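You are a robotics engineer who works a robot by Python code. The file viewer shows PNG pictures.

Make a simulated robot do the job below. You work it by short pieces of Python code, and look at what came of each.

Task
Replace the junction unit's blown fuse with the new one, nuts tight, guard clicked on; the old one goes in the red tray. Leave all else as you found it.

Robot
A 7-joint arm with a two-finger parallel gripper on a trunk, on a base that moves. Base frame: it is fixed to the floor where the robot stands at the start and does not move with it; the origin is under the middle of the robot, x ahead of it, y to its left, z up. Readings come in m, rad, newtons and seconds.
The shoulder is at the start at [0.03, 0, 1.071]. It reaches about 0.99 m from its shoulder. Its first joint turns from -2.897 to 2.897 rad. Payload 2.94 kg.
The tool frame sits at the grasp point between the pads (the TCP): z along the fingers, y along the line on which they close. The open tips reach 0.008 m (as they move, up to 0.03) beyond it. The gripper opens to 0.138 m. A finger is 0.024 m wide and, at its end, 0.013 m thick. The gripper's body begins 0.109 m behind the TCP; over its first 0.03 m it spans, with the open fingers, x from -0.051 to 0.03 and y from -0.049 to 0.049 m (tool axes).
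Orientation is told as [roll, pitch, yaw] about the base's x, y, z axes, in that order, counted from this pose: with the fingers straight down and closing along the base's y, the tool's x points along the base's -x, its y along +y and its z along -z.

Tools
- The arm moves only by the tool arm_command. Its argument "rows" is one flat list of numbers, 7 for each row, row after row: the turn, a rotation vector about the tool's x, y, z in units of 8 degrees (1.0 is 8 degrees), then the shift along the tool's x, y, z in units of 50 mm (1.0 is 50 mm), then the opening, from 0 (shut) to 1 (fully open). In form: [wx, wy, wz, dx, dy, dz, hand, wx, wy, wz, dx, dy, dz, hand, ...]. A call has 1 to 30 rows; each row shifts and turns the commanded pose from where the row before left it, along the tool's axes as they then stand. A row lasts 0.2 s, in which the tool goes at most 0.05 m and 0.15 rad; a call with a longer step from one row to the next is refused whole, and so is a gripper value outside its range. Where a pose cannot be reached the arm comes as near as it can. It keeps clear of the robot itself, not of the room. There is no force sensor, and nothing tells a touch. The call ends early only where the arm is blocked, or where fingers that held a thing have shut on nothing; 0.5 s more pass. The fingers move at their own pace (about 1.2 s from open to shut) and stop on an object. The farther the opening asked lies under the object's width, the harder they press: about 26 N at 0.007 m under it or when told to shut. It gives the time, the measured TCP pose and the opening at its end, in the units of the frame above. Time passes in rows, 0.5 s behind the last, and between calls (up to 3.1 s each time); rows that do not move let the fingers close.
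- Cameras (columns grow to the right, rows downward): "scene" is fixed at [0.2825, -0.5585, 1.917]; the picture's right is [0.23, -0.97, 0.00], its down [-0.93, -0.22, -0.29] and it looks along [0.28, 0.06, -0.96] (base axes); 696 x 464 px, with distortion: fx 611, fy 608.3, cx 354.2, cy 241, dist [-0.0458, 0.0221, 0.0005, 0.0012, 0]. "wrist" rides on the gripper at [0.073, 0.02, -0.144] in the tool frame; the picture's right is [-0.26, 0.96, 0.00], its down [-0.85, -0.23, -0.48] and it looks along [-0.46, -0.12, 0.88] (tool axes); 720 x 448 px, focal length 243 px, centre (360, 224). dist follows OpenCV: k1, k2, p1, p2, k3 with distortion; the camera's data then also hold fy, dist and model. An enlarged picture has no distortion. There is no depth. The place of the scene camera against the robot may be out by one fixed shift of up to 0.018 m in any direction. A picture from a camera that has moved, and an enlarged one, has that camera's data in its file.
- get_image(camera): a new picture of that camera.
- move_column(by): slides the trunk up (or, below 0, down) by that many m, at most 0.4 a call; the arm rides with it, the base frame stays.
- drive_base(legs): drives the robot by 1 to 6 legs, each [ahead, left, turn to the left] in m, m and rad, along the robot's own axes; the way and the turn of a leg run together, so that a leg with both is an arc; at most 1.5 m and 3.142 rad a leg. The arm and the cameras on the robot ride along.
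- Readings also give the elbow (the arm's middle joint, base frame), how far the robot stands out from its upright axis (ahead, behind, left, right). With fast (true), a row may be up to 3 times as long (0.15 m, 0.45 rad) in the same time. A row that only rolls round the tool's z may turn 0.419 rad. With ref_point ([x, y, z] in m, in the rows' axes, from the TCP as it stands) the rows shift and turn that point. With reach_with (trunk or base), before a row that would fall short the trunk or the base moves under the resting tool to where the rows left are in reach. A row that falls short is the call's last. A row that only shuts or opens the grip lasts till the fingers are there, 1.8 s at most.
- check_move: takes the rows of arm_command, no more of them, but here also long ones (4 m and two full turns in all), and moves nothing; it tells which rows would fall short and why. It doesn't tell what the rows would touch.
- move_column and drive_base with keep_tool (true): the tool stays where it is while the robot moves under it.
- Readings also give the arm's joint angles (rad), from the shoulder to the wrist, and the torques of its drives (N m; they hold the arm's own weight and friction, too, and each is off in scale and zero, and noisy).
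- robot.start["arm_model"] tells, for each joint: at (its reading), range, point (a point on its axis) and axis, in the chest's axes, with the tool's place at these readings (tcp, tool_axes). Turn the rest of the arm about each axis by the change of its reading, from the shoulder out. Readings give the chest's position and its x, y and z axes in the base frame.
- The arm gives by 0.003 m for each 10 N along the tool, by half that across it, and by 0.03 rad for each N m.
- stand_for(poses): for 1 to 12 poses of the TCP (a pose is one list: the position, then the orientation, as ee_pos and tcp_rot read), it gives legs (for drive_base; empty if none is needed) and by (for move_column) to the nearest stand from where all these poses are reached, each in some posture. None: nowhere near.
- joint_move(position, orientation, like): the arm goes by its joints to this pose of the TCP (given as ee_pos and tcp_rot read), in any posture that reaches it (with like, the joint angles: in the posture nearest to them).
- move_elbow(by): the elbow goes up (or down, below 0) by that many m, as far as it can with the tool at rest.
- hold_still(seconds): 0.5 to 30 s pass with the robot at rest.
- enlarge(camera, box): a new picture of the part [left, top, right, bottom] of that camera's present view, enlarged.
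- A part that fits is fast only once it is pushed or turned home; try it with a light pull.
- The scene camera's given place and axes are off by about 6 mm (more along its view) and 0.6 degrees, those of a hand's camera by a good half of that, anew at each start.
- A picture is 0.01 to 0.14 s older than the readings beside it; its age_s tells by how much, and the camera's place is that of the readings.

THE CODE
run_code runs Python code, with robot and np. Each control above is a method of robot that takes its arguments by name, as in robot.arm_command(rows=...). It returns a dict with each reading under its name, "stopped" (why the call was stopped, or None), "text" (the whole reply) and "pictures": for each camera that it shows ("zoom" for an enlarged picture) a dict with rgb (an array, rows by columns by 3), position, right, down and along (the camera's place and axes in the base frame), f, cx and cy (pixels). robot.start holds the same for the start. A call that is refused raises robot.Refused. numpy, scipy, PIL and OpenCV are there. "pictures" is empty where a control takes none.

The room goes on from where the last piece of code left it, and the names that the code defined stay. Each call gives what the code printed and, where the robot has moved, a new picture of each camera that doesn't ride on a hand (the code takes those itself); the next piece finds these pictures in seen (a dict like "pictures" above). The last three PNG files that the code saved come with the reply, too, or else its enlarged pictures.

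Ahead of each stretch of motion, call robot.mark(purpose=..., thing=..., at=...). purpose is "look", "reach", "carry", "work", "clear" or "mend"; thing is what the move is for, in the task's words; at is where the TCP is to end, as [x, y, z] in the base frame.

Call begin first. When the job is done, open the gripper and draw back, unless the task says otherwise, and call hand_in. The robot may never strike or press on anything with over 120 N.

Request:
begin()

```text
The code runs in /workdir/runs/start0.
clock: 0.0
ee_pos: [0.1069, -0.3157, 1.0686]
tcp_rot: [-0.001, 0.0, 0.0]
width: 0.1384
joint angles: [-0.164, -0.515, -1.126, 2.066, -0.475, 1.34, -0.789]
joint torques: [-0.05, 3.84, 4.34, -7.23, 0.03, -0.06, 0.02]
elbow: [-0.1264, -0.0548, 1.3908]
trunk travel left (down, up): [-0.291, 0.162]
robot x, y, heading: [-0.0032, -0.0018, -0.001]
stands out: [0.283, 0.283, 0.283, 0.408]
chest position: [-0.0008, -0.0002, 1.0714]
chest axes: [[1.0, 0.0, 0.0], [0.0, 1.0, 0.0], [0.0, 0.0, 1.0]]
at 0 s; pictures: scene
```

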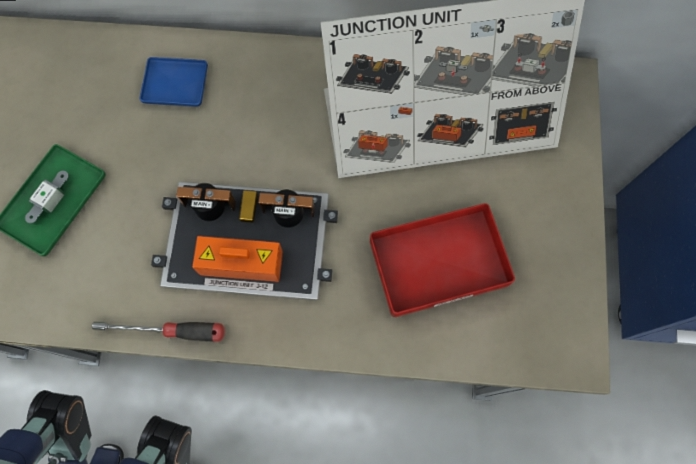

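```python
print(robot.start.keys())
for k,v in robot.start.items():
    if k!='pictures': print(k, v)
p=robot.start['pictures']['scene']
print({k:v for k,v in p.items() if k!='rgb'})
from PIL import Image
def zoom(box,name,cam='scene'):
    r=robot.enlarge(camera=cam,box=box)
    z=r['pictures']['zoom']
    Image.fromarray(z['rgb']).save(name)
    return z
z=zoom([315,0,595,185],'a.png')
print({k:v for k,v in z.items() if k!='rgb'}, z['rgb'].shape)
z=zoom([145,170,345,310],'b.png')
z=zoom([0,135,130,265],'c.png')
```

```text
dict_keys(['stopped', 'text', 'clock', 'ee_pos', 'tcp_rot', 'width', 'joint angles', 'joint torques', 'elbow', 'trunk travel left (down, up)', 'robot x, y, heading', 'stands out', 'chest position', 'chest axes', 'pictures', 'arm_model'])
stopped None
text clock: 0.0
ee_pos: [0.1069, -0.3157, 1.0686]
tcp_rot: [-0.001, 0.0, 0.0]
width: 0.1384
joint angles: [-0.164, -0.515, -1.126, 2.066, -0.475, 1.34, -0.789]
joint torques: [-0.05, 3.84, 4.34, -7.23, 0.03, -0.06, 0.02]
elbow: [-0.1264, -0.0548, 1.3908]
trunk travel left (down, up): [-0.291, 0.162]
robot x, y, heading: [-0.0032, -0.0018, -0.001]
stands out: [0.283, 0.283, 0.283, 0.408]
chest position: [-0.0008, -0.0002, 1.0714]
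chest axes: [[1.0, 0.0, 0.0], [0.0, 1.0, 0.0], [0.0, 0.0, 1.0]]
clock 0.0
ee_pos [0.1069, -0.3157, 1.0686]
tcp_rot [-0.001, 0.0, 0.0]
width 0.1384
joint angles [-0.164, -0.515, -1.126, 2.066, -0.475, 1.34, -0.789]
joint torques [-0.05, 3.84, 4.34, -7.23, 0.03, -0.06, 0.02]
elbow [-0.1264, -0.0548, 1.3908]
trunk travel left (down, up) [-0.291, 0.162]
robot x, y, heading [-0.0032, -0.0018, -0.001]
stands out [0.283, 0.283, 0.283, 0.408]
chest position [-0.0008, -0.0002, 1.0714]
chest axes [[1.0, 0.0, 0.0], [0.0, 1.0, 0.0], [0.0, 0.0, 1.0]]
arm_model {'at': [-0.16406, -0.5147, -1.12644, 2.06612, -0.47421, 1.34111, -0.78959], 'range': [[-2.86234, 2.86234], [-1.46608, 2.05949], [-2.56563, 2.56563], [0.03491, 2.56563], [-2.86234, 2.86234], [-2.00713, 2.00713], [-3.00197, 3.00197]], 'point': [[0.03, 0.0, -0.14], [0.03, 0.0, 0.0], [-0.0225, -0.0087, 0.094], [-0.1272, -0.0573, 0.3206], [-0.0566, -0.1507, 0.3247], [0.1065, -0.3153, 0.2706], [0.1065, -0.3153, 0.2006]], 'axis': [[0.0, 0.0, -1.0], [-0.1634, 0.9866, 0.0], [-0.4857, -0.0805, 0.8704], [0.7051, 0.5525, 0.4445], [0.6854, -0.6917, -0.2276], [0.7103, 0.7039, -0.0001], [-0.0001, -0.0001, -1.0]], 'slides': [False, False, False, False, False, False, False], 'tcp': [0.1065, -0.3154, -0.0014], 'tool_axes': [[-1.0, 0.0003, 0.0001], [0.0003, 1.0, -0.0001], [-0.0001, -0.0001, -1.0]]}
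{'position': array([ 0.2825, -0.5585,  1.917 ]), 'right': array([ 0.2265, -0.974 ,  0.    ]), 'down': array([-0.9334, -0.217 , -0.2858]), 'along': array([ 0.2784,  0.0647, -0.9583]), 'f': 611.0, 'cx': 354.2, 'cy': 241.0, 'fy': 608.3, 'dist': array([-0.0458,  0.0221,  0.0005,  0.0012,  0.    ]), 'model': 'radial', 'age_s': 0.06}
{'position': array([ 0.2825, -0.5585,  1.917 ]), 'right': array([ 0.2265, -0.974 ,  0.    ]), 'down': array([-0.9334, -0.217 , -0.2858]), 'along': array([ 0.2784,  0.0647, -0.9583]), 'f': 1488.3, 'cx': 99.7, 'cy': 596.8, 'age_s': 0.06} (460, 696, 3)
at 0 s; pictures: a.png, b.png, c.png
```

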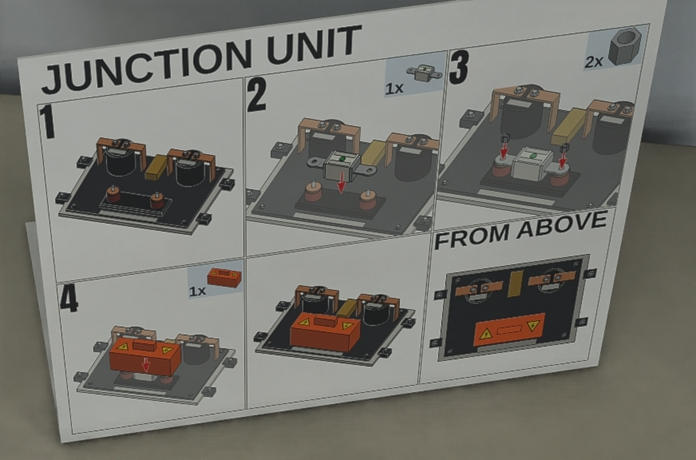

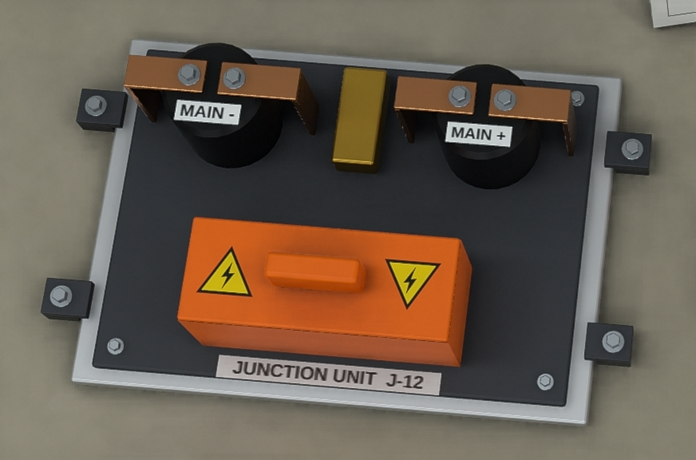

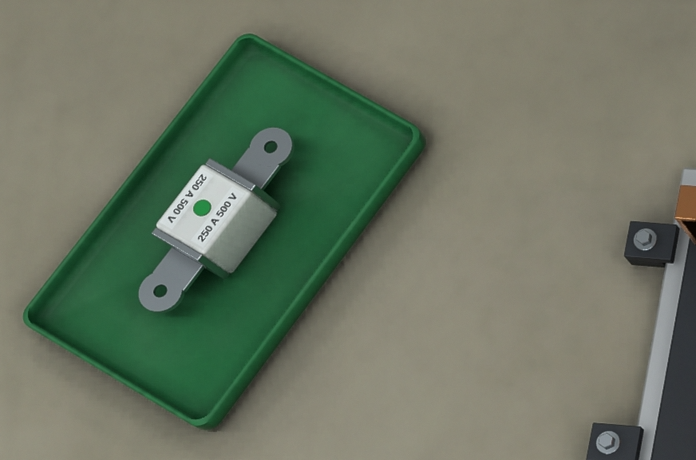

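```python
z=zoom([410,15,500,105],'a.png')
z=zoom([490,5,580,95],'b.png')
z=zoom([80,295,240,365],'c.png')
```

```text
at 0 s; pictures: a.png, b.png, c.png
```

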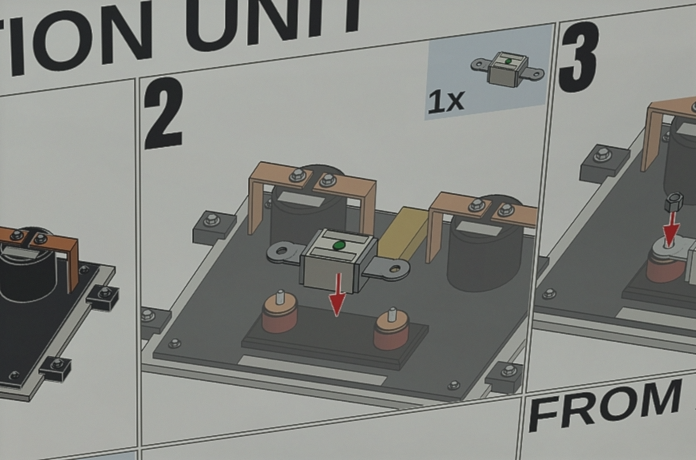

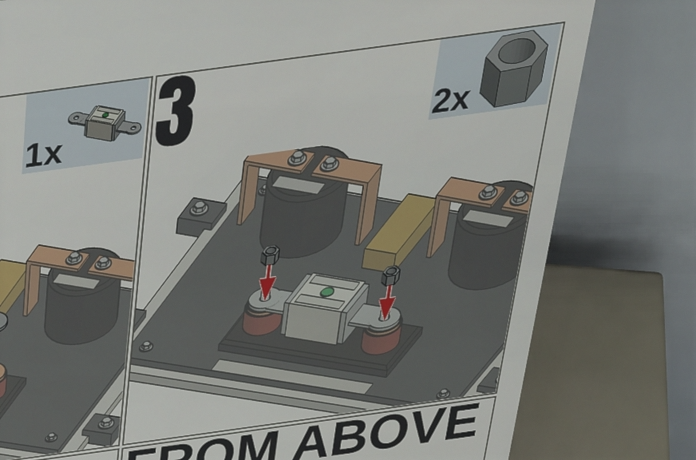

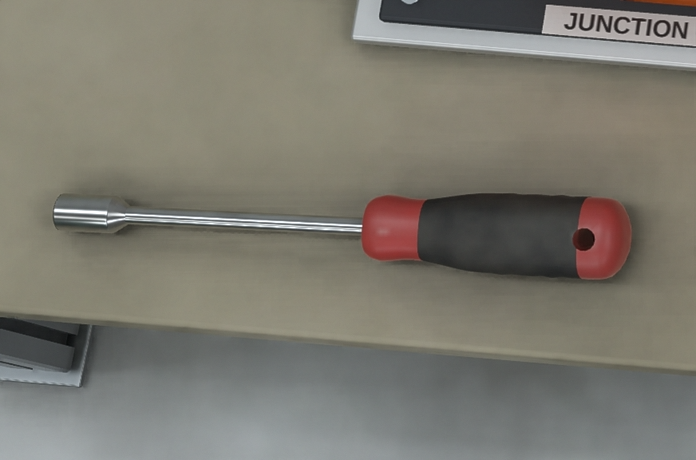

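```python
z=zoom([330,95,420,180],'a.png')
z=zoom([328,30,418,110],'b.png')
r=robot.get_image(camera='wrist')
w=r['pictures']['wrist']
print({k:v for k,v in w.items() if k!='rgb'})
Image.fromarray(w['rgb']).save('c.png')
```

```text
{'position': array([ 0.0331, -0.2944,  1.2128]), 'right': array([ 0.2621,  0.9651, -0.0012]), 'down': array([ 0.8489, -0.23  ,  0.4759]), 'along': array([ 0.459 , -0.1256, -0.8795]), 'f': 243.1, 'cx': 360.0, 'cy': 224.0, 'age_s': 0.024}
at 0 s; pictures: a.png, b.png, c.png
```

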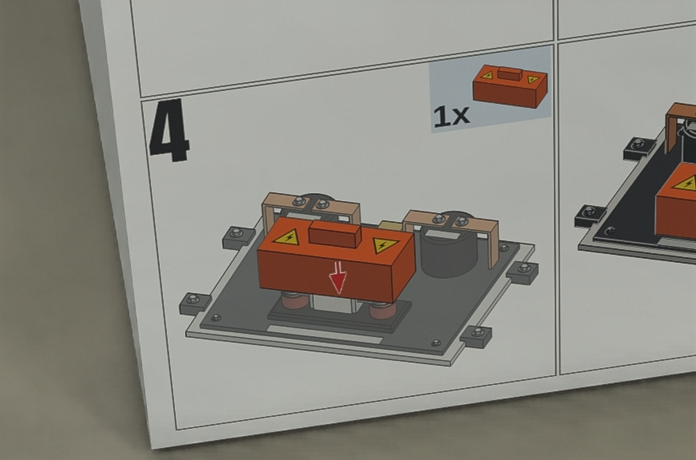

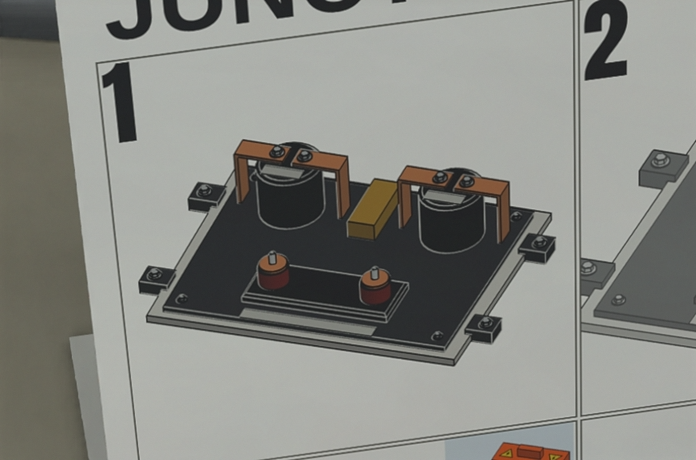

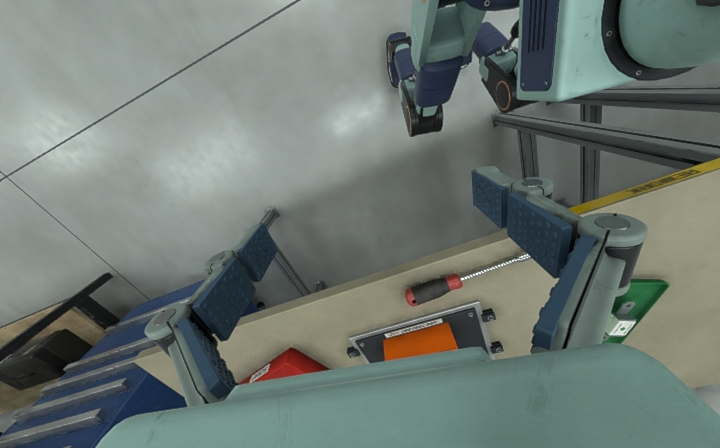

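```python
import cv2
from scipy.spatial.transform import Rotation as Rot
def ray(c,u,v):
    if 'dist' in c and c.get('dist') is not None:
        K=np.array([[c['f'],0,c['cx']],[0,c.get('fy',c['f']),c['cy']],[0,0,1]])
        x,y=cv2.undistortPoints(np.array([[[u,v]]],float),K,np.array(c['dist']))[0,0]
    else:
        x=(u-c['cx'])/c['f']; y=(v-c['cy'])/c.get('fy',c['f'])
    d=np.array(c['along'])+x*np.array(c['right'])+y*np.array(c['down'])
    return np.array(c['position'],float), d/np.linalg.norm(d)
def onz(c,u,v,z):
    o,d=ray(c,u,v); return o+d*(z-o[2])/d[2]
def tri(*obs):
    A=np.zeros((3,3));b=np.zeros(3);rs=[]
    for c,u,v in obs:
        o,d=ray(c,u,v);P=np.eye(3)-np.outer(d,d);A+=P;b+=P@o;rs.append((o,P))
    p=np.linalg.solve(A,b)
    return p,[float(np.linalg.norm(P@(p-o))) for o,P in rs]
def proj(c,p):
    q=np.array(p)-c['position']
    x=q@c['right']/(q@c['along']);y=q@c['down']/(q@c['along'])
    if 'dist' in c:
        k1,k2,p1,p2,k3=c['dist'];r2=x*x+y*y;s=1+k1*r2+k2*r2*r2
        x,y=x*s+2*p1*x*y+p2*(r2+2*x*x),y*s+p1*(r2+2*y*y)+2*p2*x*y
    return np.array([c['f']*x+c['cx'],c.get('fy',c['f'])*y+c['cy']])
np.set_printoptions(precision=4,suppress=True)
w0=zoom([335,240,545,375],'a.png','wrist')
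s0=zoom([80,170,350,350],'b.png')
print({k:v for k,v in w0.items() if k!='rgb'},w0['rgb'].shape)
s1=zoom([355,190,535,325],'c.png')
```

```text
{'position': array([ 0.0331, -0.2944,  1.2128]), 'right': array([ 0.2621,  0.9651, -0.0012]), 'down': array([ 0.8489, -0.23  ,  0.4759]), 'along': array([ 0.459 , -0.1256, -0.8795]), 'f': 806.7, 'cx': 94.5, 'cy': -53.1, 'age_s': 0.024} (448, 720, 3)
at 0 s; pictures: a.png, b.png, c.png
```

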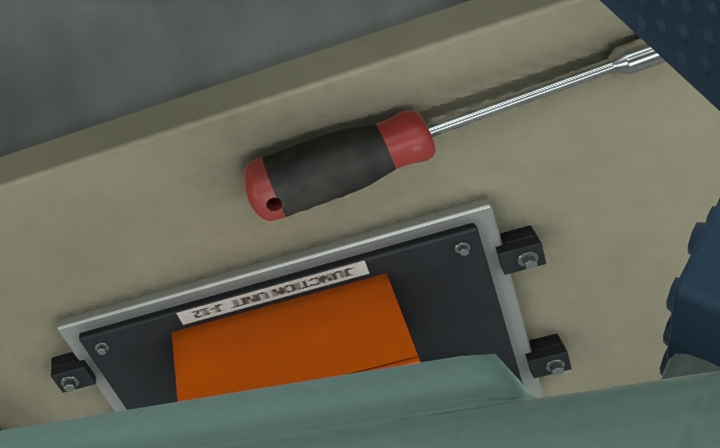

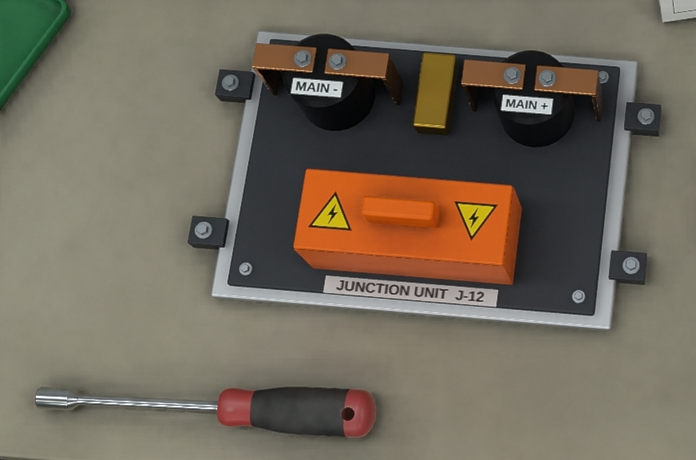

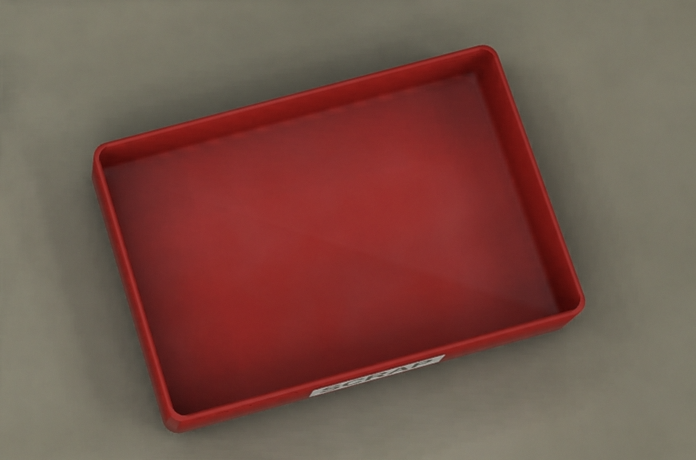

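```python
pairs={'hole':((348,414),(274,204)),'cornerL':((213,295),(491,205)),'cornerR':((611,327),(58,327)),'screwL':((245,268),(463,250)),'screwR':((578,296),(101,349)),
'clampL':((203,229),(530,263)),'clampR':((631,264),(69,385)),'clampL2':((230,82),(556,368)),'shaft':((218,406),(431,130))}
for k,(a,b) in pairs.items():
    print(k,*tri((s0,*a),(w0,*b)))
S=robot.start['pictures']['scene']
for zt in (0.80,):
  for k,uv in {'blue':(175,81),'green':(47,198),'red':(443,260),'edgeL':(0,342),'edgeR':(610,392),'far':(598,58),'farL':(0,15)}.items(): print(k,onz(S,*uv,zt))
```

```text
hole [ 0.3702 -0.2926  0.8988] [0.0053360346937859635, 0.005336034693785958]
cornerL [ 0.4286 -0.1723  0.8762] [0.004848189225078776, 0.004848189225078768]
cornerR [ 0.4728 -0.4447  0.8697] [0.005995351418695741, 0.005995351418695745]
screwL [ 0.4506 -0.1919  0.8852] [0.004155679329454311, 0.004155679329454274]
screwR [ 0.4861 -0.4189  0.8812] [0.0054025215385303926, 0.005402521538530455]
clampL [ 0.47   -0.1554  0.8867] [0.004164721599607516, 0.004164721599607435]
clampR [ 0.5165 -0.449   0.881 ] [0.005478329011542168, 0.0054783290115422885]
clampL2 [ 0.5784 -0.1392  0.8841] [0.0038061162855197155, 0.0038061162855197103]
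shaft [ 0.3558 -0.203   0.8838] [0.004258199772421626, 0.004258199772421681]
blue [ 0.8633 -0.0392  0.8   ]
green [0.5564 0.1277 0.8   ]
red [ 0.6084 -0.6552  0.8   ]
edgeL [0.2689 0.1097 0.8   ]
edgeR [ 0.4348 -0.993   0.8   ]
far [ 1.1198 -0.8936  0.8   ]
farL [0.9371 0.3918 0.8   ]
at 0 s; pictures: none, as the robot has not moved
```

```python
R0=np.diag([-1.,1,-1])
def Rrpy(rpy): return Rot.from_euler('xyz',rpy).as_matrix()@R0
def rpyR(R): return Rot.from_matrix(R@R0).as_euler('xyz')
def Ryaw(deg): return Rrpy([0,0,np.radians(deg)])
def Rz(deg): return Rot.from_euler('z',deg,degrees=True).as_matrix()
WMAX=0.138
class St: pass
st=St(); st.p=np.array([0.1065,-0.3155,1.0695]); st.R=Ryaw(0); st.w=WMAX; st.last=robot.start
LOG=[]
def mkrows(poses,p=None,R=None):
    p=st.p.copy() if p is None else p; R=st.R.copy() if R is None else R
    rows=[]
    for (q,Q,w) in poses:
        d=R.T@(q-p)/0.05; rv=Rot.from_matrix(R.T@Q).as_rotvec()/np.radians(8)
        d[np.abs(d)<1e-9]=0; rv[np.abs(rv)<1e-9]=0
        rows.append([*map(float,rv),*map(float,d),float(np.clip(w/WMAX,0,1))]); p,R=q,Q
    return rows
def seg(p0,Ra,w0,p1,Rb,w1,v=0.04,a=0.13,ease=True,n=None):
    p0=np.array(p0,float);p1=np.array(p1,float)
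    rv=Rot.from_matrix(Rb@Ra.T).as_rotvec()
    if n is None: n=max(1,int(np.ceil(max(np.linalg.norm(p1-p0)/v,np.linalg.norm(rv)/a)-1e-9)))
    wts=np.ones(n)
    if ease and n>=3: wts=np.r_[0.5,np.ones(n-1),0.5]
    s=np.cumsum(wts)/wts.sum()
    return [(p0+(p1-p0)*t,Rot.from_rotvec(rv*t).as_matrix()@Ra,w0+(w1-w0)*t) for t in s]
def show(r):
    R=Rrpy(r['tcp_rot']); e=np.array(r['ee_pos'])-st.p; er=np.degrees(Rot.from_matrix(R@st.R.T).as_rotvec())
    print('t',r['clock'],'pos',r['ee_pos'],'rot',r['tcp_rot'],'w',r['width'],'| err mm',np.round(e*1e3,1),'deg',np.round(er,2),'stop',r['stopped'])
    print('   q',r['joint angles'],'tau',r['joint torques'])
def run(poses,quiet=False,**kw):
    for i in range(0,len(poses),30):
        ch=poses[i:i+30]
        r=robot.arm_command(rows=sum(mkrows(ch),[]),**kw)
        st.p,st.R,st.w=ch[-1][0].copy(),ch[-1][1].copy(),ch[-1][2]; st.last=r
        LOG.append((st.p.copy(),st.R.copy(),st.w,{k:v for k,v in r.items() if k!='pictures'}))
        if r['stopped']:
            print(r['text']); break
    if not quiet: show(r)
    return r
def path(*wps,**kw):
    p,R,w=st.p,st.R,st.w; out=[]
    for wp in wps:
        q=p if wp[0] is None else np.array(wp[0],float); Q=R if wp[1] is None else wp[1]; ww=w if wp[2] is None else wp[2]
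        k=dict(kw); 
        if len(wp)>3: k.update(wp[3])
        out+=seg(p,R,w,q,Q,ww,**k); p,R,w=q,Q,ww
    return out
def go(p=None,R=None,w=None,**kw): return run(path((p,R,w),**kw))
def grip(w): return run([(st.p,st.R,w)])
def chk(poses):
    k=max(1,int(np.ceil(len(poses)/30))); ps=poses[::-1][::k][::-1]
    print(robot.check_move(rows=sum(mkrows(ps),[]))['text'])
AM=robot.start['arm_model']
def fk(q,chest=(0,0,1.0714),pts=False):
    R=np.eye(3);t=np.zeros(3);P=[]
    for i in range(7):
        ax=np.array(AM['axis'][i]);ax/=np.linalg.norm(ax);pt=np.array(AM['point'][i])
        P.append(R@pt+t+chest)
        Ri=Rot.from_rotvec(ax*(q[i]-AM['at'][i])).as_matrix()
        t=t+R@(pt-Ri@pt);R=R@Ri
    o=(R@np.array(AM['tcp'])+t+chest,R@np.array(AM['tool_axes']).T)
    return (*o,np.array(P)) if pts else o
print(fk(robot.start['joint angles']))
ZT=0.868
for k,uv in {'blue':(175,81),'green':(47,198),'red':(443,260),'edgeL':(0,342),'edgeR':(610,392),'gcorn':(45,255),'gcorn2':(106,175),'sheetL':(338,178),'sheetR':(558,147)}.items(): print(k,onz(S,*uv,ZT))
for k,(u,v,z) in {'gTL':(306,170,.935),'gTR':(513,186,.935),'gBL':(294,247,.935),'gBR':(505,265,.935),'baseL':(313,269,.88),'baseR':(514,285,.88),'hL':(361,206,.953),'hR':(435,212,.953),'tip':(36,398,.876),'butt':(376,414,.884)}.items(): print(k,onz(s0,u,v,z))
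chk(path(([0.50,-0.29,1.07],Ryaw(-80.8),0.06)))
chk(path(([0.50,-0.29,1.07],Ryaw(99.2),0.06)))
chk(path(([0.70,-0.2,0.95],Ryaw(-80.8),0.06)))
chk(path(([0.83,-0.07,0.90],Ryaw(-80.8),0.06)))
```

```text
(array([ 0.1067, -0.3158,  1.0701]), array([[-1.    ,  0.0004,  0.0005],
       [ 0.0004,  1.    , -0.0017],
       [-0.0005, -0.0017, -1.    ]]))
blue [ 0.828  -0.0708  0.868 ]
green [0.5397 0.086  0.868 ]
red [ 0.5885 -0.6493  0.868 ]
edgeL [0.2697 0.069  0.868 ]
edgeR [ 0.4255 -0.9665  0.868 ]
gcorn [0.4355 0.0489 0.868 ]
gcorn2 [ 0.6082 -0.0065  0.868 ]
sheetL [ 0.6995 -0.4308  0.868 ]
sheetR [ 0.8557 -0.8202  0.868 ]
gTL [ 0.5155 -0.2327  0.935 ]
gTR [ 0.5361 -0.3702  0.935 ]
gBL [ 0.463  -0.2408  0.935 ]
gBR [ 0.4827 -0.3792  0.935 ]
baseL [ 0.4611 -0.2405  0.88  ]
baseR [ 0.4816 -0.3789  0.88  ]
hL [ 0.4959 -0.2808  0.953 ]
hR [ 0.5029 -0.3288  0.953 ]
tip [ 0.3333 -0.083   0.876 ]
butt [ 0.3744 -0.3125  0.884 ]
every row is in reach
every row is in reach
every row is in reach
would fall short: row 18, 19, 20, 21 (row 18: the arm is stretched; short by 0.017 m and 0.035 rad; no clear posture reaches the last pose from here; it does with the base 0.2 m ahead and 0.0 to the left; with reach_with the robot looks for a place from which the rows are in reach)
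at 0 s; pictures: scene
```

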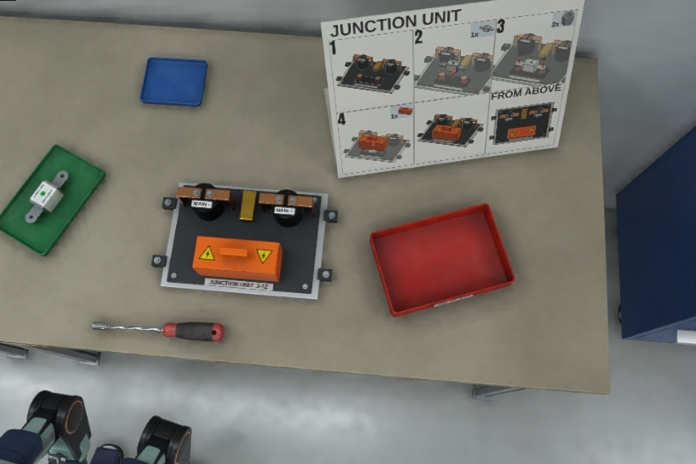

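```python
PICS={}
def wpic(name,save=None):
    r=robot.get_image(camera='wrist'); c=r['pictures']['wrist']; c['tp']=np.array(st.last['ee_pos']); c['tR']=Rrpy(st.last['tcp_rot']); c['cam']='wrist'; PICS[name]=c
    if save: Image.fromarray(c['rgb']).save(save)
    return c
def zpic(name,box,cam='wrist',save=None):
    r=robot.enlarge(camera=cam,box=[float(b) for b in box]); c=r['pictures']['zoom']; c['tp']=np.array(st.last['ee_pos']); c['tR']=Rrpy(st.last['tcp_rot']); c['cam']=cam; PICS[name]=c
    if save: Image.fromarray(c['rgb']).save(save)
    return c
def mosaic(name,k=3):
    # hi-res wrist picture stitched from enlarged tiles
    base=wpic(name+'_lo'); f=base['f']*k; out=np.zeros((448*k,720*k,3),np.uint8)
    for i in range(k):
        for j in range(k):
            c=robot.enlarge(camera='wrist',box=[720/k*j,448/k*i,720/k*(j+1),448/k*(i+1)])['pictures']['zoom']
            s=f/c['f']; M=np.array([[s,0,360*k-0.5-s*(c['cx']-0.5)],[0,s,224*k-0.5-s*(c['cy']-0.5)]])
            im=cv2.warpAffine(c['rgb'],M,(720*k,448*k),flags=cv2.INTER_LINEAR,borderMode=cv2.BORDER_REPLICATE)
            m=cv2.warpAffine(np.ones(c['rgb'].shape[:2],np.uint8),M,(720*k,448*k),flags=cv2.INTER_NEAREST)>0
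            out[m]=im[m]
    c=dict(base); c.update(rgb=out,f=f,cx=360*k,cy=224*k); PICS[name]=c; return c
mosaic('m0')
robot.mark(purpose='reach',thing='guard',at=[0.499,-0.302,0.96])
run(path(([0.37,-0.305,1.07],Ryaw(-55),0.09)))
c=mosaic('m1'); Image.fromarray(c['rgb']).save('a.png')
run(path(([0.495,-0.30,1.04],Ryaw(-81.3),0.05)))
c=mosaic('m2'); Image.fromarray(c['rgb']).save('b.png')
print(st.last['text'])
```

```text
t 2.3 pos [0.3696, -0.3055, 1.0705] rot [0.002, 0.003, -0.962] w 0.0894 | err mm [-0.4 -0.5  0.5] deg [ 0.21  0.   -0.12] stop None
   q [-0.18, 0.45, -1.218, 1.651, 0.435, 1.351, -0.141] tau [-0.24, -10.66, -4.15, -7.16, 0.08, -0.11, 0.01]
t 3.9 pos [0.4954, -0.2991, 1.0408] rot [0.002, 0.003, -1.418] w 0.05 | err mm [0.4 0.9 0.8] deg [ 0.19 -0.09  0.05] stop None
   q [-0.073, 0.777, -1.159, 1.316, 0.703, 1.482, 0.394] tau [-0.1, -16.82, -6.07, -6.27, -0.06, -0.04, 0.09]
clock: 3.9
ee_pos: [0.4954, -0.2991, 1.0408]
tcp_rot: [0.002, 0.003, -1.418]
width: 0.05
joint angles: [-0.073, 0.777, -1.159, 1.316, 0.703, 1.482, 0.394]
joint torques: [-0.1, -16.82, -6.07, -6.27, -0.06, -0.04, 0.09]
elbow: [0.2934, -0.0117, 1.3169]
joints allow a turn about the tool's z of: [2.793, -3.84]
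trunk travel left (down, up): [-0.291, 0.162]
robot x, y, heading: [-0.0032, -0.0018, -0.001]
stands out: [0.547, 0.283, 0.283, 0.353]
chest position: [-0.0009, -0.0001, 1.0715]
chest axes: [[1.0, 0.0, 0.0], [0.0, 1.0, -0.0001], [0.0, 0.0001, 1.0]]
at 4 s; pictures: scene
```

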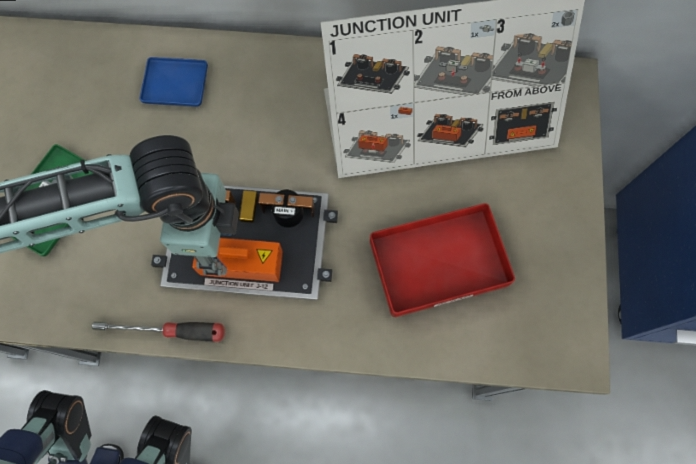

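View /workdir/runs/start0/a.png

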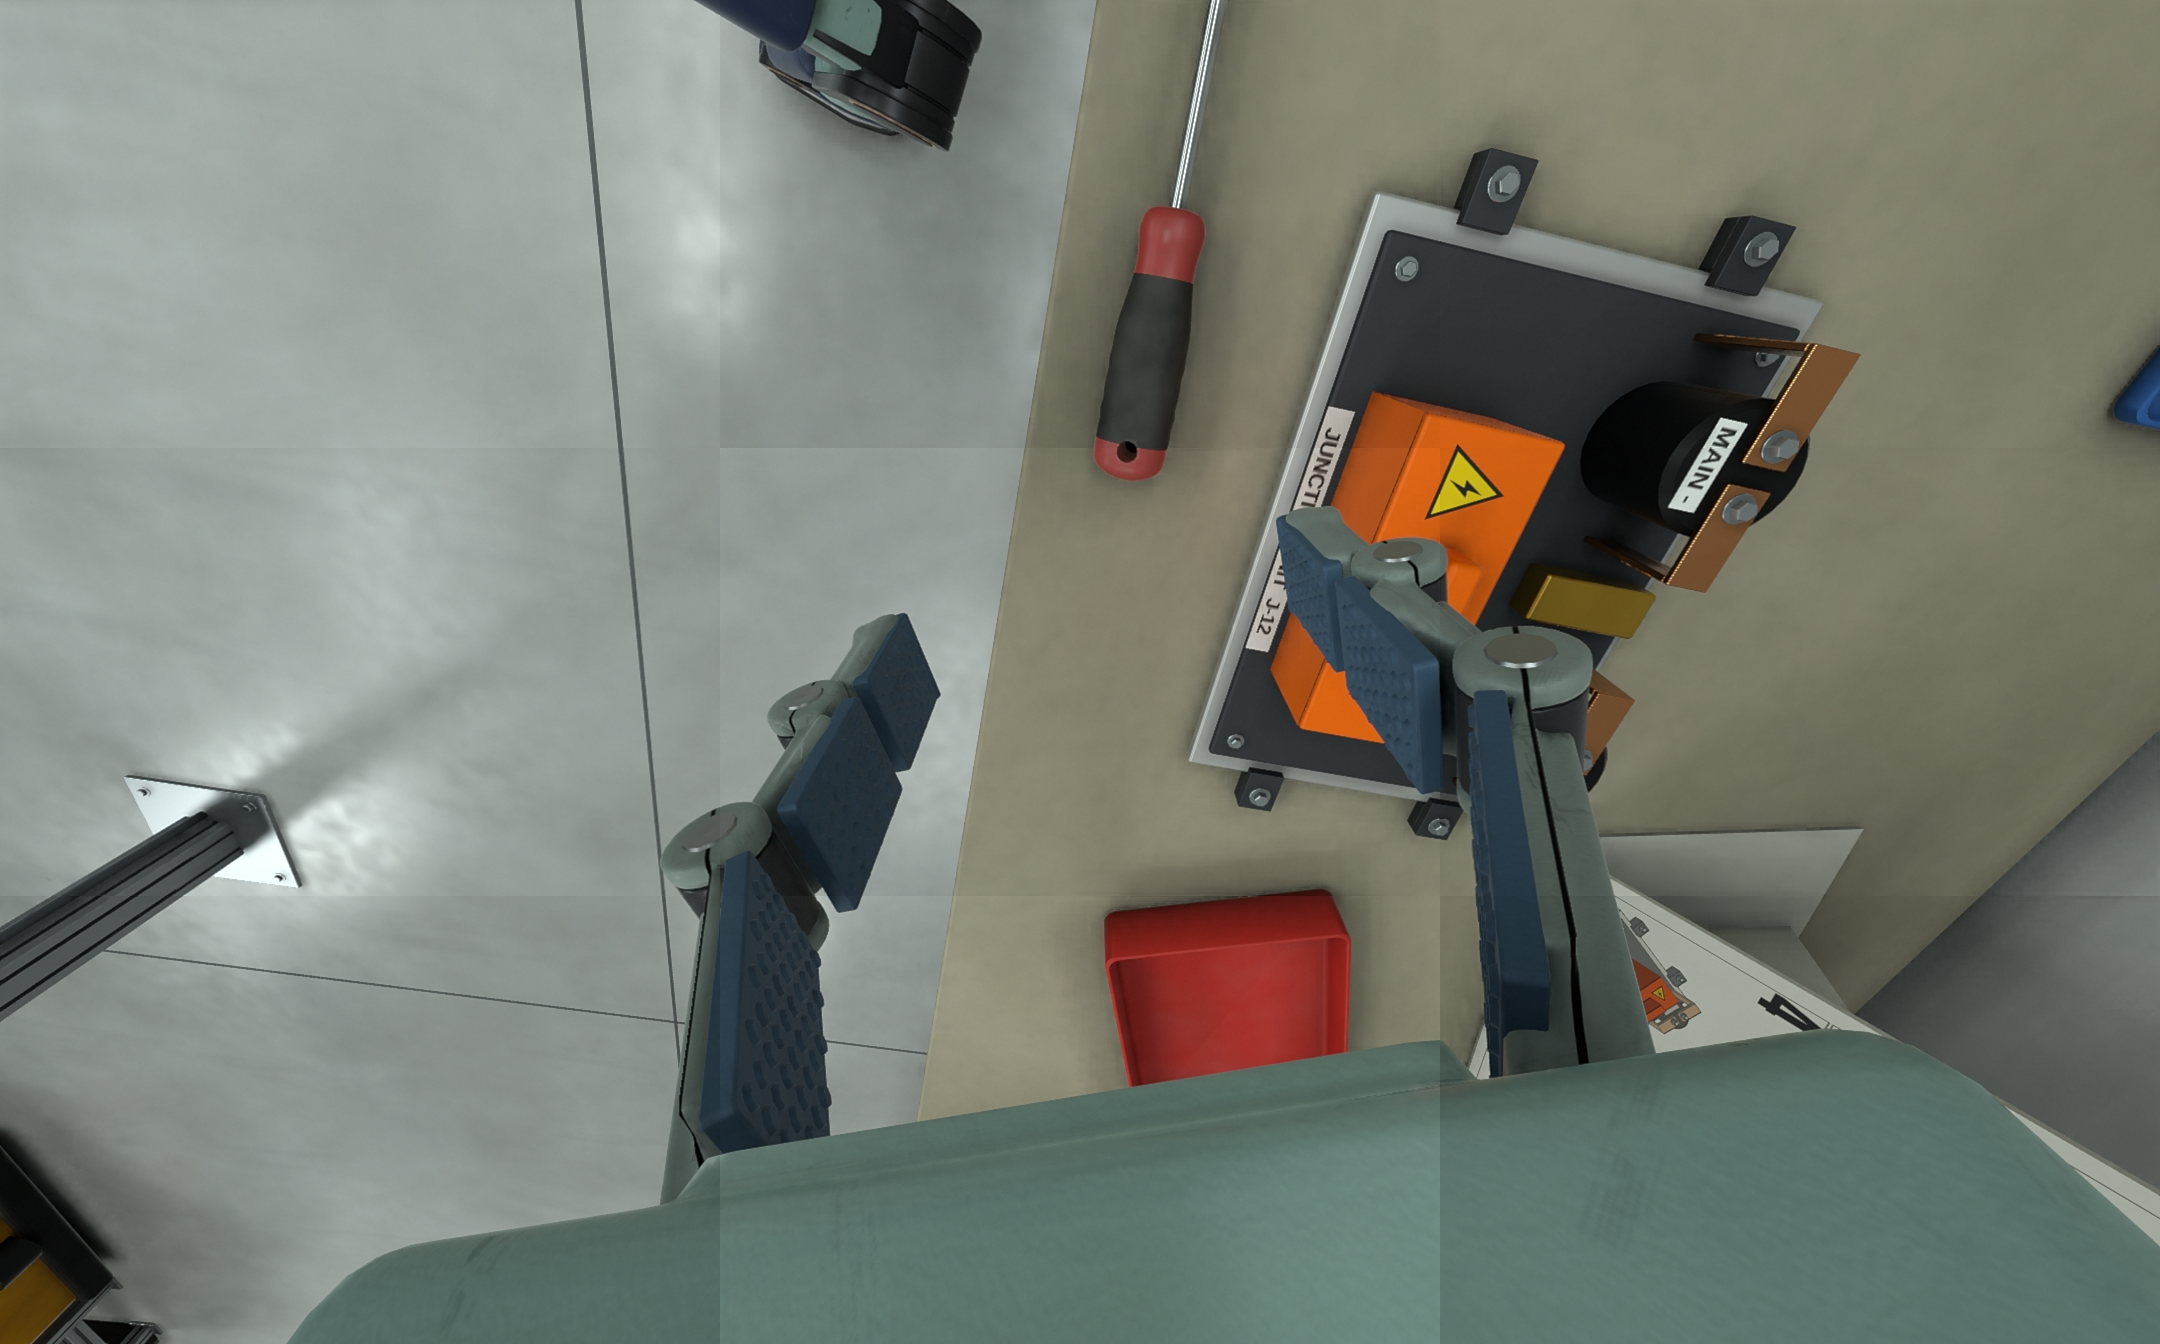

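View /workdir/runs/start0/b.png

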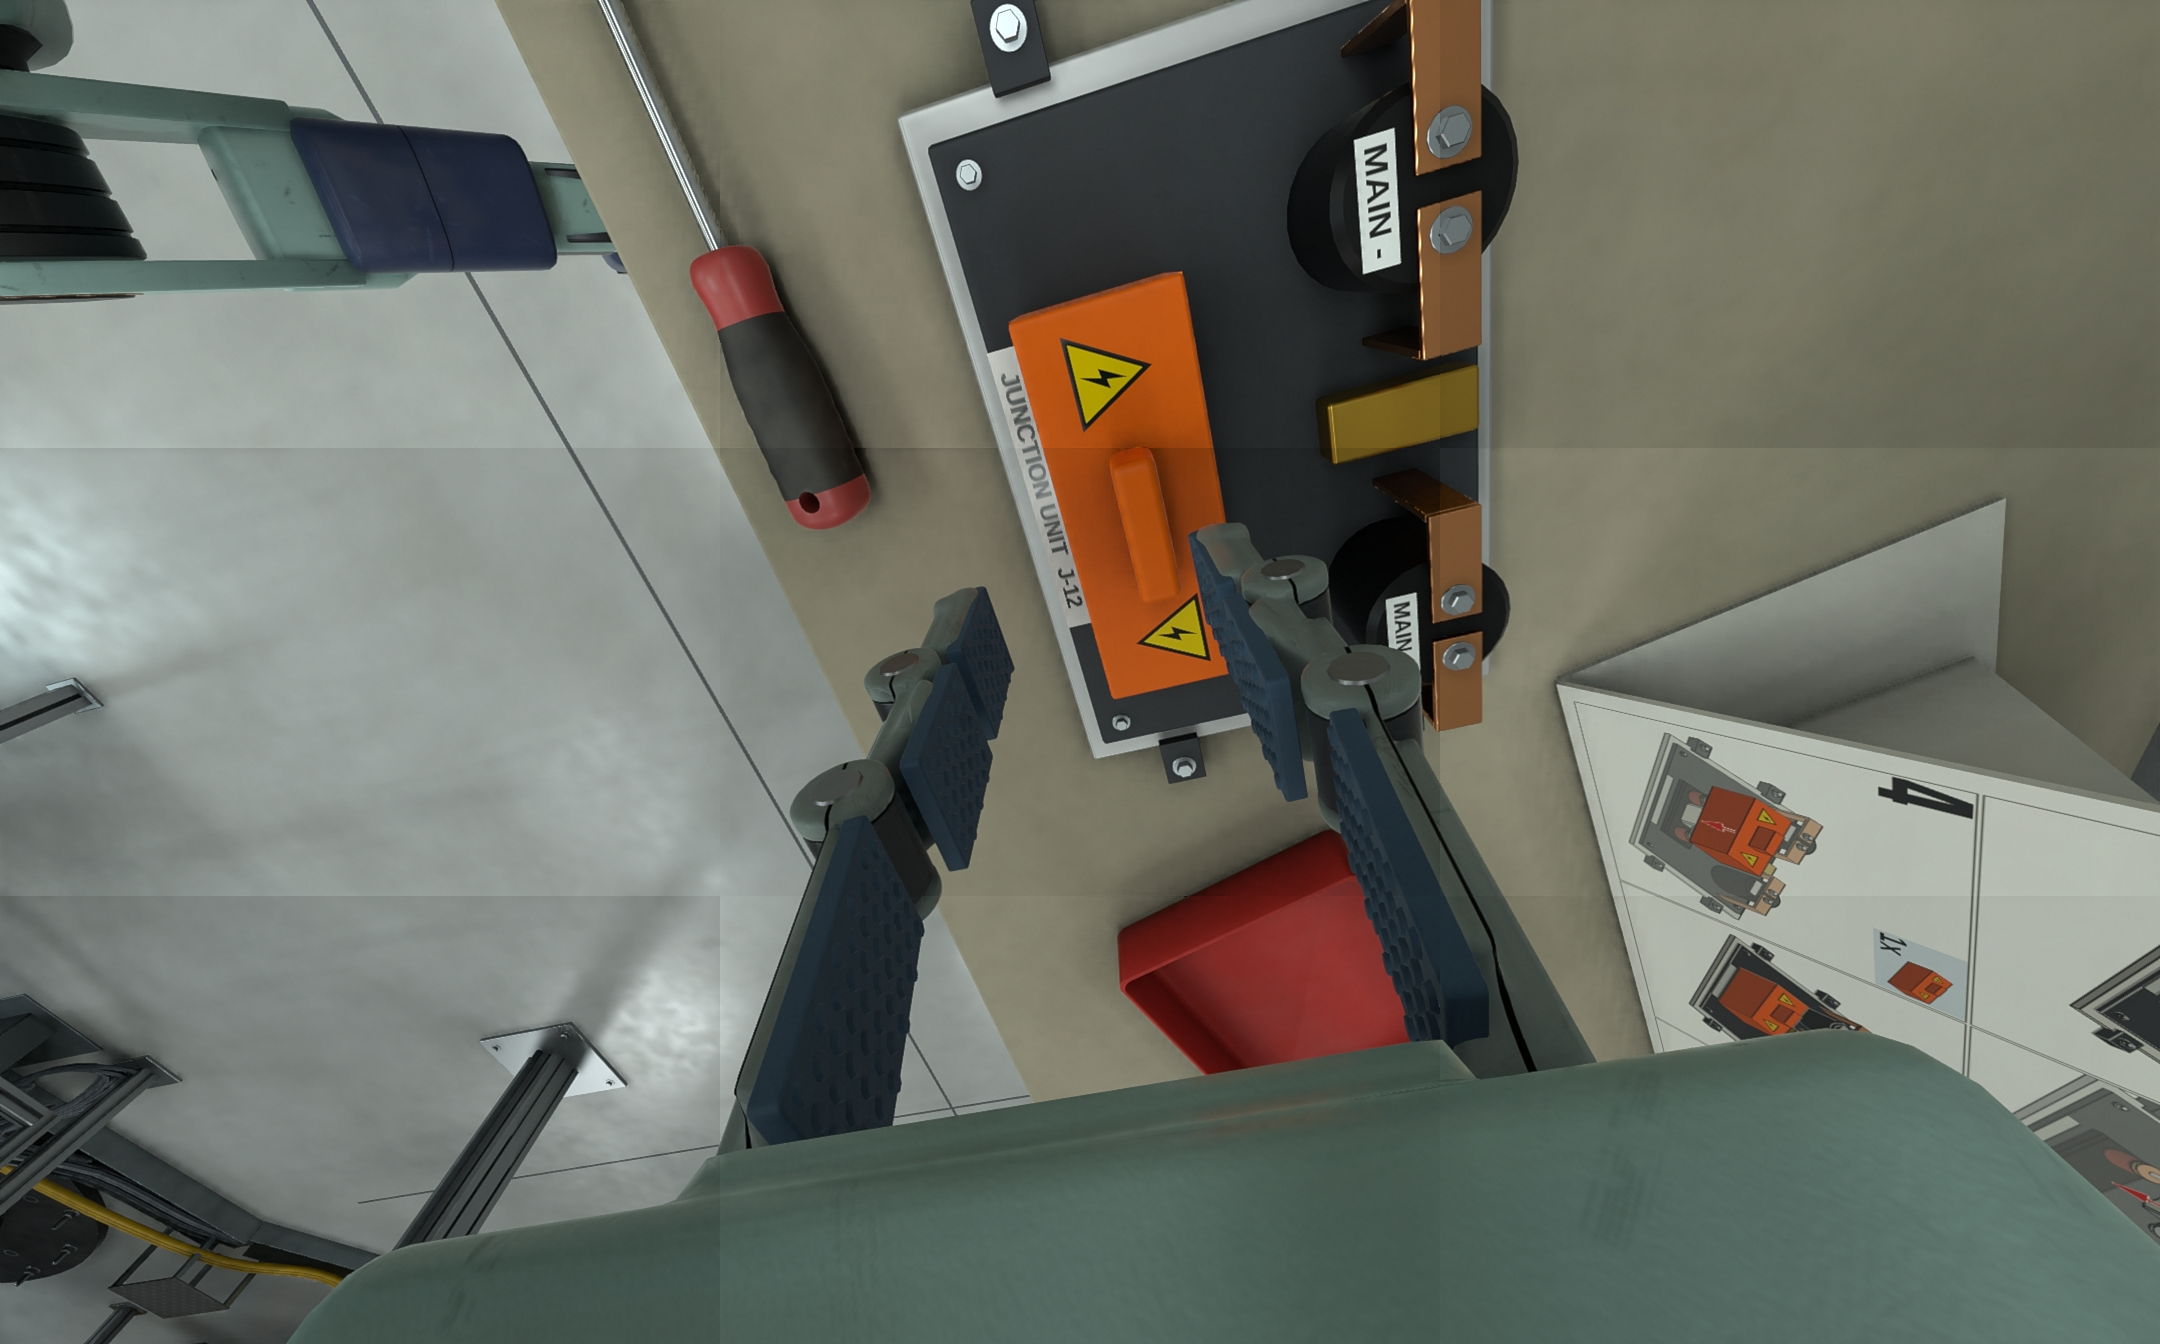

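```python
from scipy.optimize import least_squares
w0['tp']=np.array(robot.start['ee_pos']);w0['tR']=Rrpy(robot.start['tcp_rot']);w0['cam']='wrist';PICS['w0']=w0
s0['cam']='scene';PICS['s0']=s0
for n in ['m0','m1','m2']:
    c=PICS[n]; Rc=np.c_[c['right'],c['down'],c['along']]
    print(c['tR'].T@(c['position']-c['tp']),(c['tR'].T@Rc).T.ravel())
OBS={
'cornerL':{'m1':(1378,194),'m2':(899,119),'w0':(491,205),'s0':(213,295)},
'cornerR':{'m1':(1189,761),'m2':(1095,758),'w0':(58,327),'s0':(611,327)},
'screwL':{'m1':(1408,268),'m2':(967,174),'w0':(463,251),'s0':(244.5,267.5)},
'screwR':{'m1':(1236,742),'m2':(1121,724),'w0':(101,350),'s0':(578,295.5)},
'clampL':{'m1':(1507,183),'m2':(1007,24),'w0':(531,264),'s0':(202,228)},
'clampR':{'m1':(1261,799),'m2':(1185,769),'w0':(69,386),'s0':(631,263.5)},
'clampL2':{'m1':(1765,248),'w0':(557,369),'s0':(229,81)},
'hole':{'m1':(1127,451),'m2':(809,502),'w0':(274,204),'s0':(348,414)},
't1a':{'m1':(1457,444),'m2':(1060,338),'s0':(309,228)},
't1b':{'m1':(1504,495),'m2':(1151,365),'s0':(334,192)},
't1c':{'m1':(1425,519),'m2':(1084,431),'s0':(351,231)},
't2a':{'m2':(1197,595),'s0':(455,201)},
't2b':{'m2':(1137,642),'s0':(472,240)},
't2c':{'m2':(1210,661),'s0':(497,205)},
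'l1':{'m1':(1722,418),'m2':(1354,138),'s0':(291,93)},
'l2':{'m1':(1747,424),'m2':(1394,128),'s0':(293,78)},
'l3':{'m1':(1692,513),'m2':(1401,265),'s0':(343,82)},
'l4':{'m1':(1668,506),'m2':(1363,274),'s0':(341,97)},
'cornerFL':{'m1':(1823,302),'s0':(258,32)},
}
def camR(c):
    U,_,Vt=np.linalg.svd(np.c_[c['right'],c['down'],c['along']]); return U@Vt
CAL={'wrist':np.zeros(6),'scene':np.zeros(6)}; POSE={}
def pkey(c): return tuple(np.round(np.r_[c['position'],c['right']],4))
def cor(c,cal=None,pose=None):
    if isinstance(c,str): c=PICS[c]
    cal=CAL if cal is None else cal; pose=POSE if pose is None else pose
    x=cal[c.get('cam','scene')]; Rc=camR(c)
    p=c['position']+Rc@x[:3]; Rn=Rc@Rot.from_rotvec(x[3:]).as_matrix()
    k=pkey(c)
    if k in pose:
        y=pose[k]; dR=Rot.from_rotvec(y[3:]).as_matrix(); p=c['tp']+dR@(p-c['tp'])+y[:3]; Rn=dR@Rn
    d=dict(c); d.update(position=p,right=Rn[:,0],down=Rn[:,1],along=Rn[:,2]); return d
PT={}
def BA(verbose=True):
    names=[k for k in OBS if len(OBS[k])>=2]; pics=sorted({n for k in names for n in OBS[k]})
    keys=sorted({pkey(PICS[n]) for n in pics if PICS[n]['cam']=='wrist'})
    P0=np.array([tri(*[(cor(n),*uv) for n,uv in OBS[k].items()])[0] for k in names])
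    def un(x):
        cal={'wrist':x[:6],'scene':x[6:12]}; pose={k:x[12+6*i:18+6*i] for i,k in enumerate(keys)}
        return cal,pose,x[12+6*len(keys):].reshape(-1,3)
    def res(x):
        cal,pose,P=un(x); cs={n:cor(n,cal,pose) for n in pics}; r=[]
        for k,p in zip(names,P):
            for n,uv in OBS[k].items(): r+=list((proj(cs[n],p)-uv)/max(1.0,cs[n]['f']/(1500 if PICS[n]['cam']=='wrist' else 2500)))
        r+=list(cal['wrist']/np.r_[[.003]*3,[.005]*3])+list(cal['scene']/np.r_[[.012]*3,[.01]*3])
        for k in keys: r+=list(pose[k]/np.r_[[.0003]*3,[.001]*3])
        return np.array(r)
    x0=np.r_[CAL['wrist'],CAL['scene'],np.zeros(6*len(keys)),P0.ravel()]
    s=least_squares(res,x0,x_scale=0.001,loss='soft_l1',f_scale=2)
    cal,pose,P=un(s.x); CAL.update(cal); POSE.update(pose); PT.update(dict(zip(names,P)))
    sd=np.sqrt(np.diag(np.linalg.inv(s.jac.T@s.jac)))
    print('wrist',CAL['wrist'],'sd',sd[:6]); print('scene',CAL['scene'],'rms',np.sqrt(np.mean(s.fun**2)))
    if verbose:
        for i,k in enumerate(names): print(k,PT[k],sd[12+6*len(keys)+3*i:][:3],[round(float(np.linalg.norm(proj(cor(n),PT[k])-uv)),1) for n,uv in OBS[k].items()])
        for k in keys: print(pose[k])
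BA()
```

```text
[ 0.0738  0.0212 -0.1442] [-0.2621  0.9651  0.0002 -0.8489 -0.2305 -0.4757 -0.459  -0.1247  0.8796]
[ 0.0725  0.0212 -0.1424] [-0.2626  0.9649 -0.0011 -0.849  -0.2316 -0.4749 -0.4585 -0.1238  0.8801]
[ 0.0737  0.0193 -0.1438] [-0.2629  0.9648  0.002  -0.8485 -0.2301 -0.4766 -0.4593 -0.1271  0.8792]
wrist [-0.0062  0.0009  0.0007 -0.0043  0.0029 -0.004 ] sd [0.0019 0.0023 0.0027 0.0022 0.003  0.0041]
scene [-0.0029 -0.0145 -0.0001 -0.0016  0.0007 -0.0038] rms 0.6220698391280626
cornerL [ 0.44   -0.1699  0.871 ] [0.0019 0.0022 0.0037] [1.0, 0.7, 2.0, 0.3]
cornerR [ 0.4813 -0.4451  0.8702] [0.0013 0.0011 0.0038] [0.7, 1.2, 0.8, 0.9]
screwL [ 0.4617 -0.1894  0.8812] [0.0019 0.0021 0.0036] [0.2, 0.2, 0.8, 0.9]
screwR [ 0.4962 -0.419   0.8807] [0.0014 0.0012 0.0037] [1.4, 0.6, 1.1, 0.3]
clampL [ 0.4815 -0.152   0.8823] [0.0021 0.0023 0.0037] [1.5, 0.7, 0.6, 0.9]
clampR [ 0.5264 -0.4492  0.8813] [0.0015 0.0012 0.0037] [1.2, 0.7, 0.8, 0.3]
clampL2 [ 0.5903 -0.1355  0.8816] [0.0027 0.0026 0.0038] [0.3, 0.2, 0.5]
hole [ 0.3805 -0.2918  0.8945] [0.0013 0.0015 0.0036] [1.0, 0.4, 0.7, 0.3]
t1a [ 0.4891 -0.2406  0.9362] [0.0018 0.0019 0.0035] [0.5, 0.4, 1.1]
t1b [ 0.5163 -0.2509  0.9376] [0.0019 0.0019 0.0035] [0.7, 1.0, 1.0]
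t1c [ 0.4935 -0.2689  0.9366] [0.0017 0.0017 0.0035] [0.4, 0.3, 0.7]
t2a [ 0.5284 -0.3304  0.9375] [0.0017 0.0016 0.0036] [0.0, 0.1]
t2b [ 0.5054 -0.3482  0.9354] [0.0015 0.0015 0.0036] [0.3, 0.4]
t2c [ 0.5324 -0.3583  0.9373] [0.0016 0.0015 0.0036] [0.1, 0.2]
l1 [ 0.5773 -0.1991  0.933 ] [0.0023 0.0022 0.0036] [1.1, 1.2, 0.9]
l2 [ 0.5883 -0.1977  0.9324] [0.0024 0.0022 0.0036] [0.5, 0.3, 0.3]
l3 [ 0.5937 -0.2318  0.932 ] [0.0023 0.0021 0.0036] [0.3, 0.4, 0.5]
l4 [ 0.5825 -0.233   0.9322] [0.0022 0.0021 0.0036] [0.8, 0.4, 0.7]
cornerFL [ 0.6344 -0.14    0.8728] [0.003  0.0027 0.0042] [0.2, 0.5]
[ 0.0002  0.0001  0.0001 -0.0001 -0.0006  0.0003]
[-0.0009  0.      0.0003 -0.      0.0006 -0.0001]
[ 0.0004 -0.0001 -0.0004  0.0002 -0.0006 -0.    ]
at 4 s; pictures: none, as the robot has not moved
```

```python
for i in range(3):
    r=robot.get_image(camera='wrist'); print(r['text'][:400].replace('\n',' | '), r['pictures']['wrist']['position'])
for l in LOG: 
    p,R=fk(l[3]['joint angles']); print(l[0],p,rpyR(R),l[3]['ee_pos'],l[3]['tcp_rot'])
for n,l in zip(['m1','m2'],LOG):
    c=PICS[n]; print(l[1].T@(c['position']-l[0]),(l[1].T@camR(c)).T.ravel())
c=zpic('f2',[300,160,440,247],save='a.png')
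```

```text
taken [ 0.503  -0.2238  1.1849]
taken [ 0.503  -0.2238  1.1849]
taken [ 0.503  -0.2238  1.1849]
[ 0.37  -0.305  1.07 ] [ 0.3697 -0.3049  1.0711] [ 0.0036  0.0036 -0.9642] [0.3696, -0.3055, 1.0705] [0.002, 0.003, -0.962]
[ 0.495 -0.3    1.04 ] [ 0.4945 -0.2997  1.0404] [ 0.0003  0.0036 -1.4197] [0.4954, -0.2991, 1.0408] [0.002, 0.003, -1.418]
[ 0.0719  0.0204 -0.1432] [-0.2646  0.9644 -0.0022 -0.85   -0.2343 -0.4719 -0.4556 -0.123   0.8817]
[ 0.0741  0.0194 -0.1449] [-0.262   0.9651  0.001  -0.8501 -0.2303 -0.4736 -0.4568 -0.1249  0.8808]
at 4 s; pictures: a.png
```

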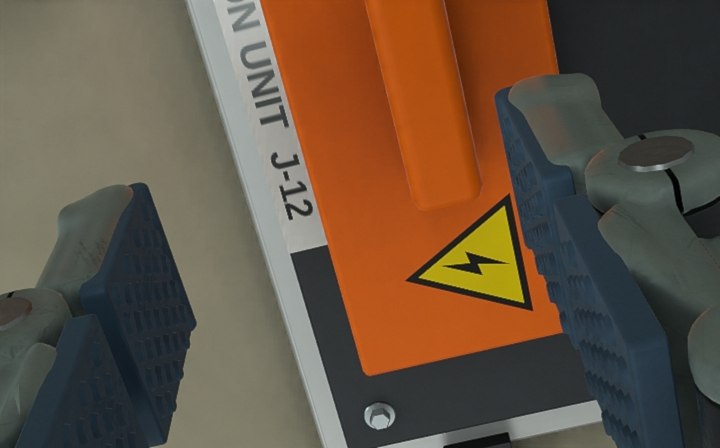

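```python
def crop(n,cx,cy,hw=90,hh=75,k=4):
    im=PICS[n]['rgb']; x0,y0=int(cx-hw),int(cy-hh)
    o=cv2.resize(im[y0:y0+2*hh,x0:x0+2*hw],None,fx=k,fy=k,interpolation=cv2.INTER_CUBIC)
    return o,(x0,y0,k)
def sheet(items,save,cols=2,**kw):
    ims=[]
    for it in items:
        o,info=crop(*it,**kw); print(it,info); ims.append(np.clip(255*(o/255.)**0.7,0,255).astype(np.uint8))
    while len(ims)%cols: ims.append(ims[0]*0)
    Image.fromarray(np.vstack([np.hstack(ims[i:i+cols]) for i in range(0,len(ims),cols)])).save(save)
sheet([('m0',730,750),('m0',1530,570)],'a.png',hw=120,hh=100,k=3)
sheet([('m1',860,680),('m1',1350,580)],'b.png',hw=120,hh=100,k=3)
sheet([('m2',940,660),('m2',1260,590)],'c.png',hw=120,hh=100,k=3)
```

```text
('m0', 730, 750) (610, 650, 3)
('m0', 1530, 570) (1410, 470, 3)
('m1', 860, 680) (740, 580, 3)
('m1', 1350, 580) (1230, 480, 3)
('m2', 940, 660) (820, 560, 3)
('m2', 1260, 590) (1140, 490, 3)
at 4 s; pictures: a.png, b.png, c.png
```

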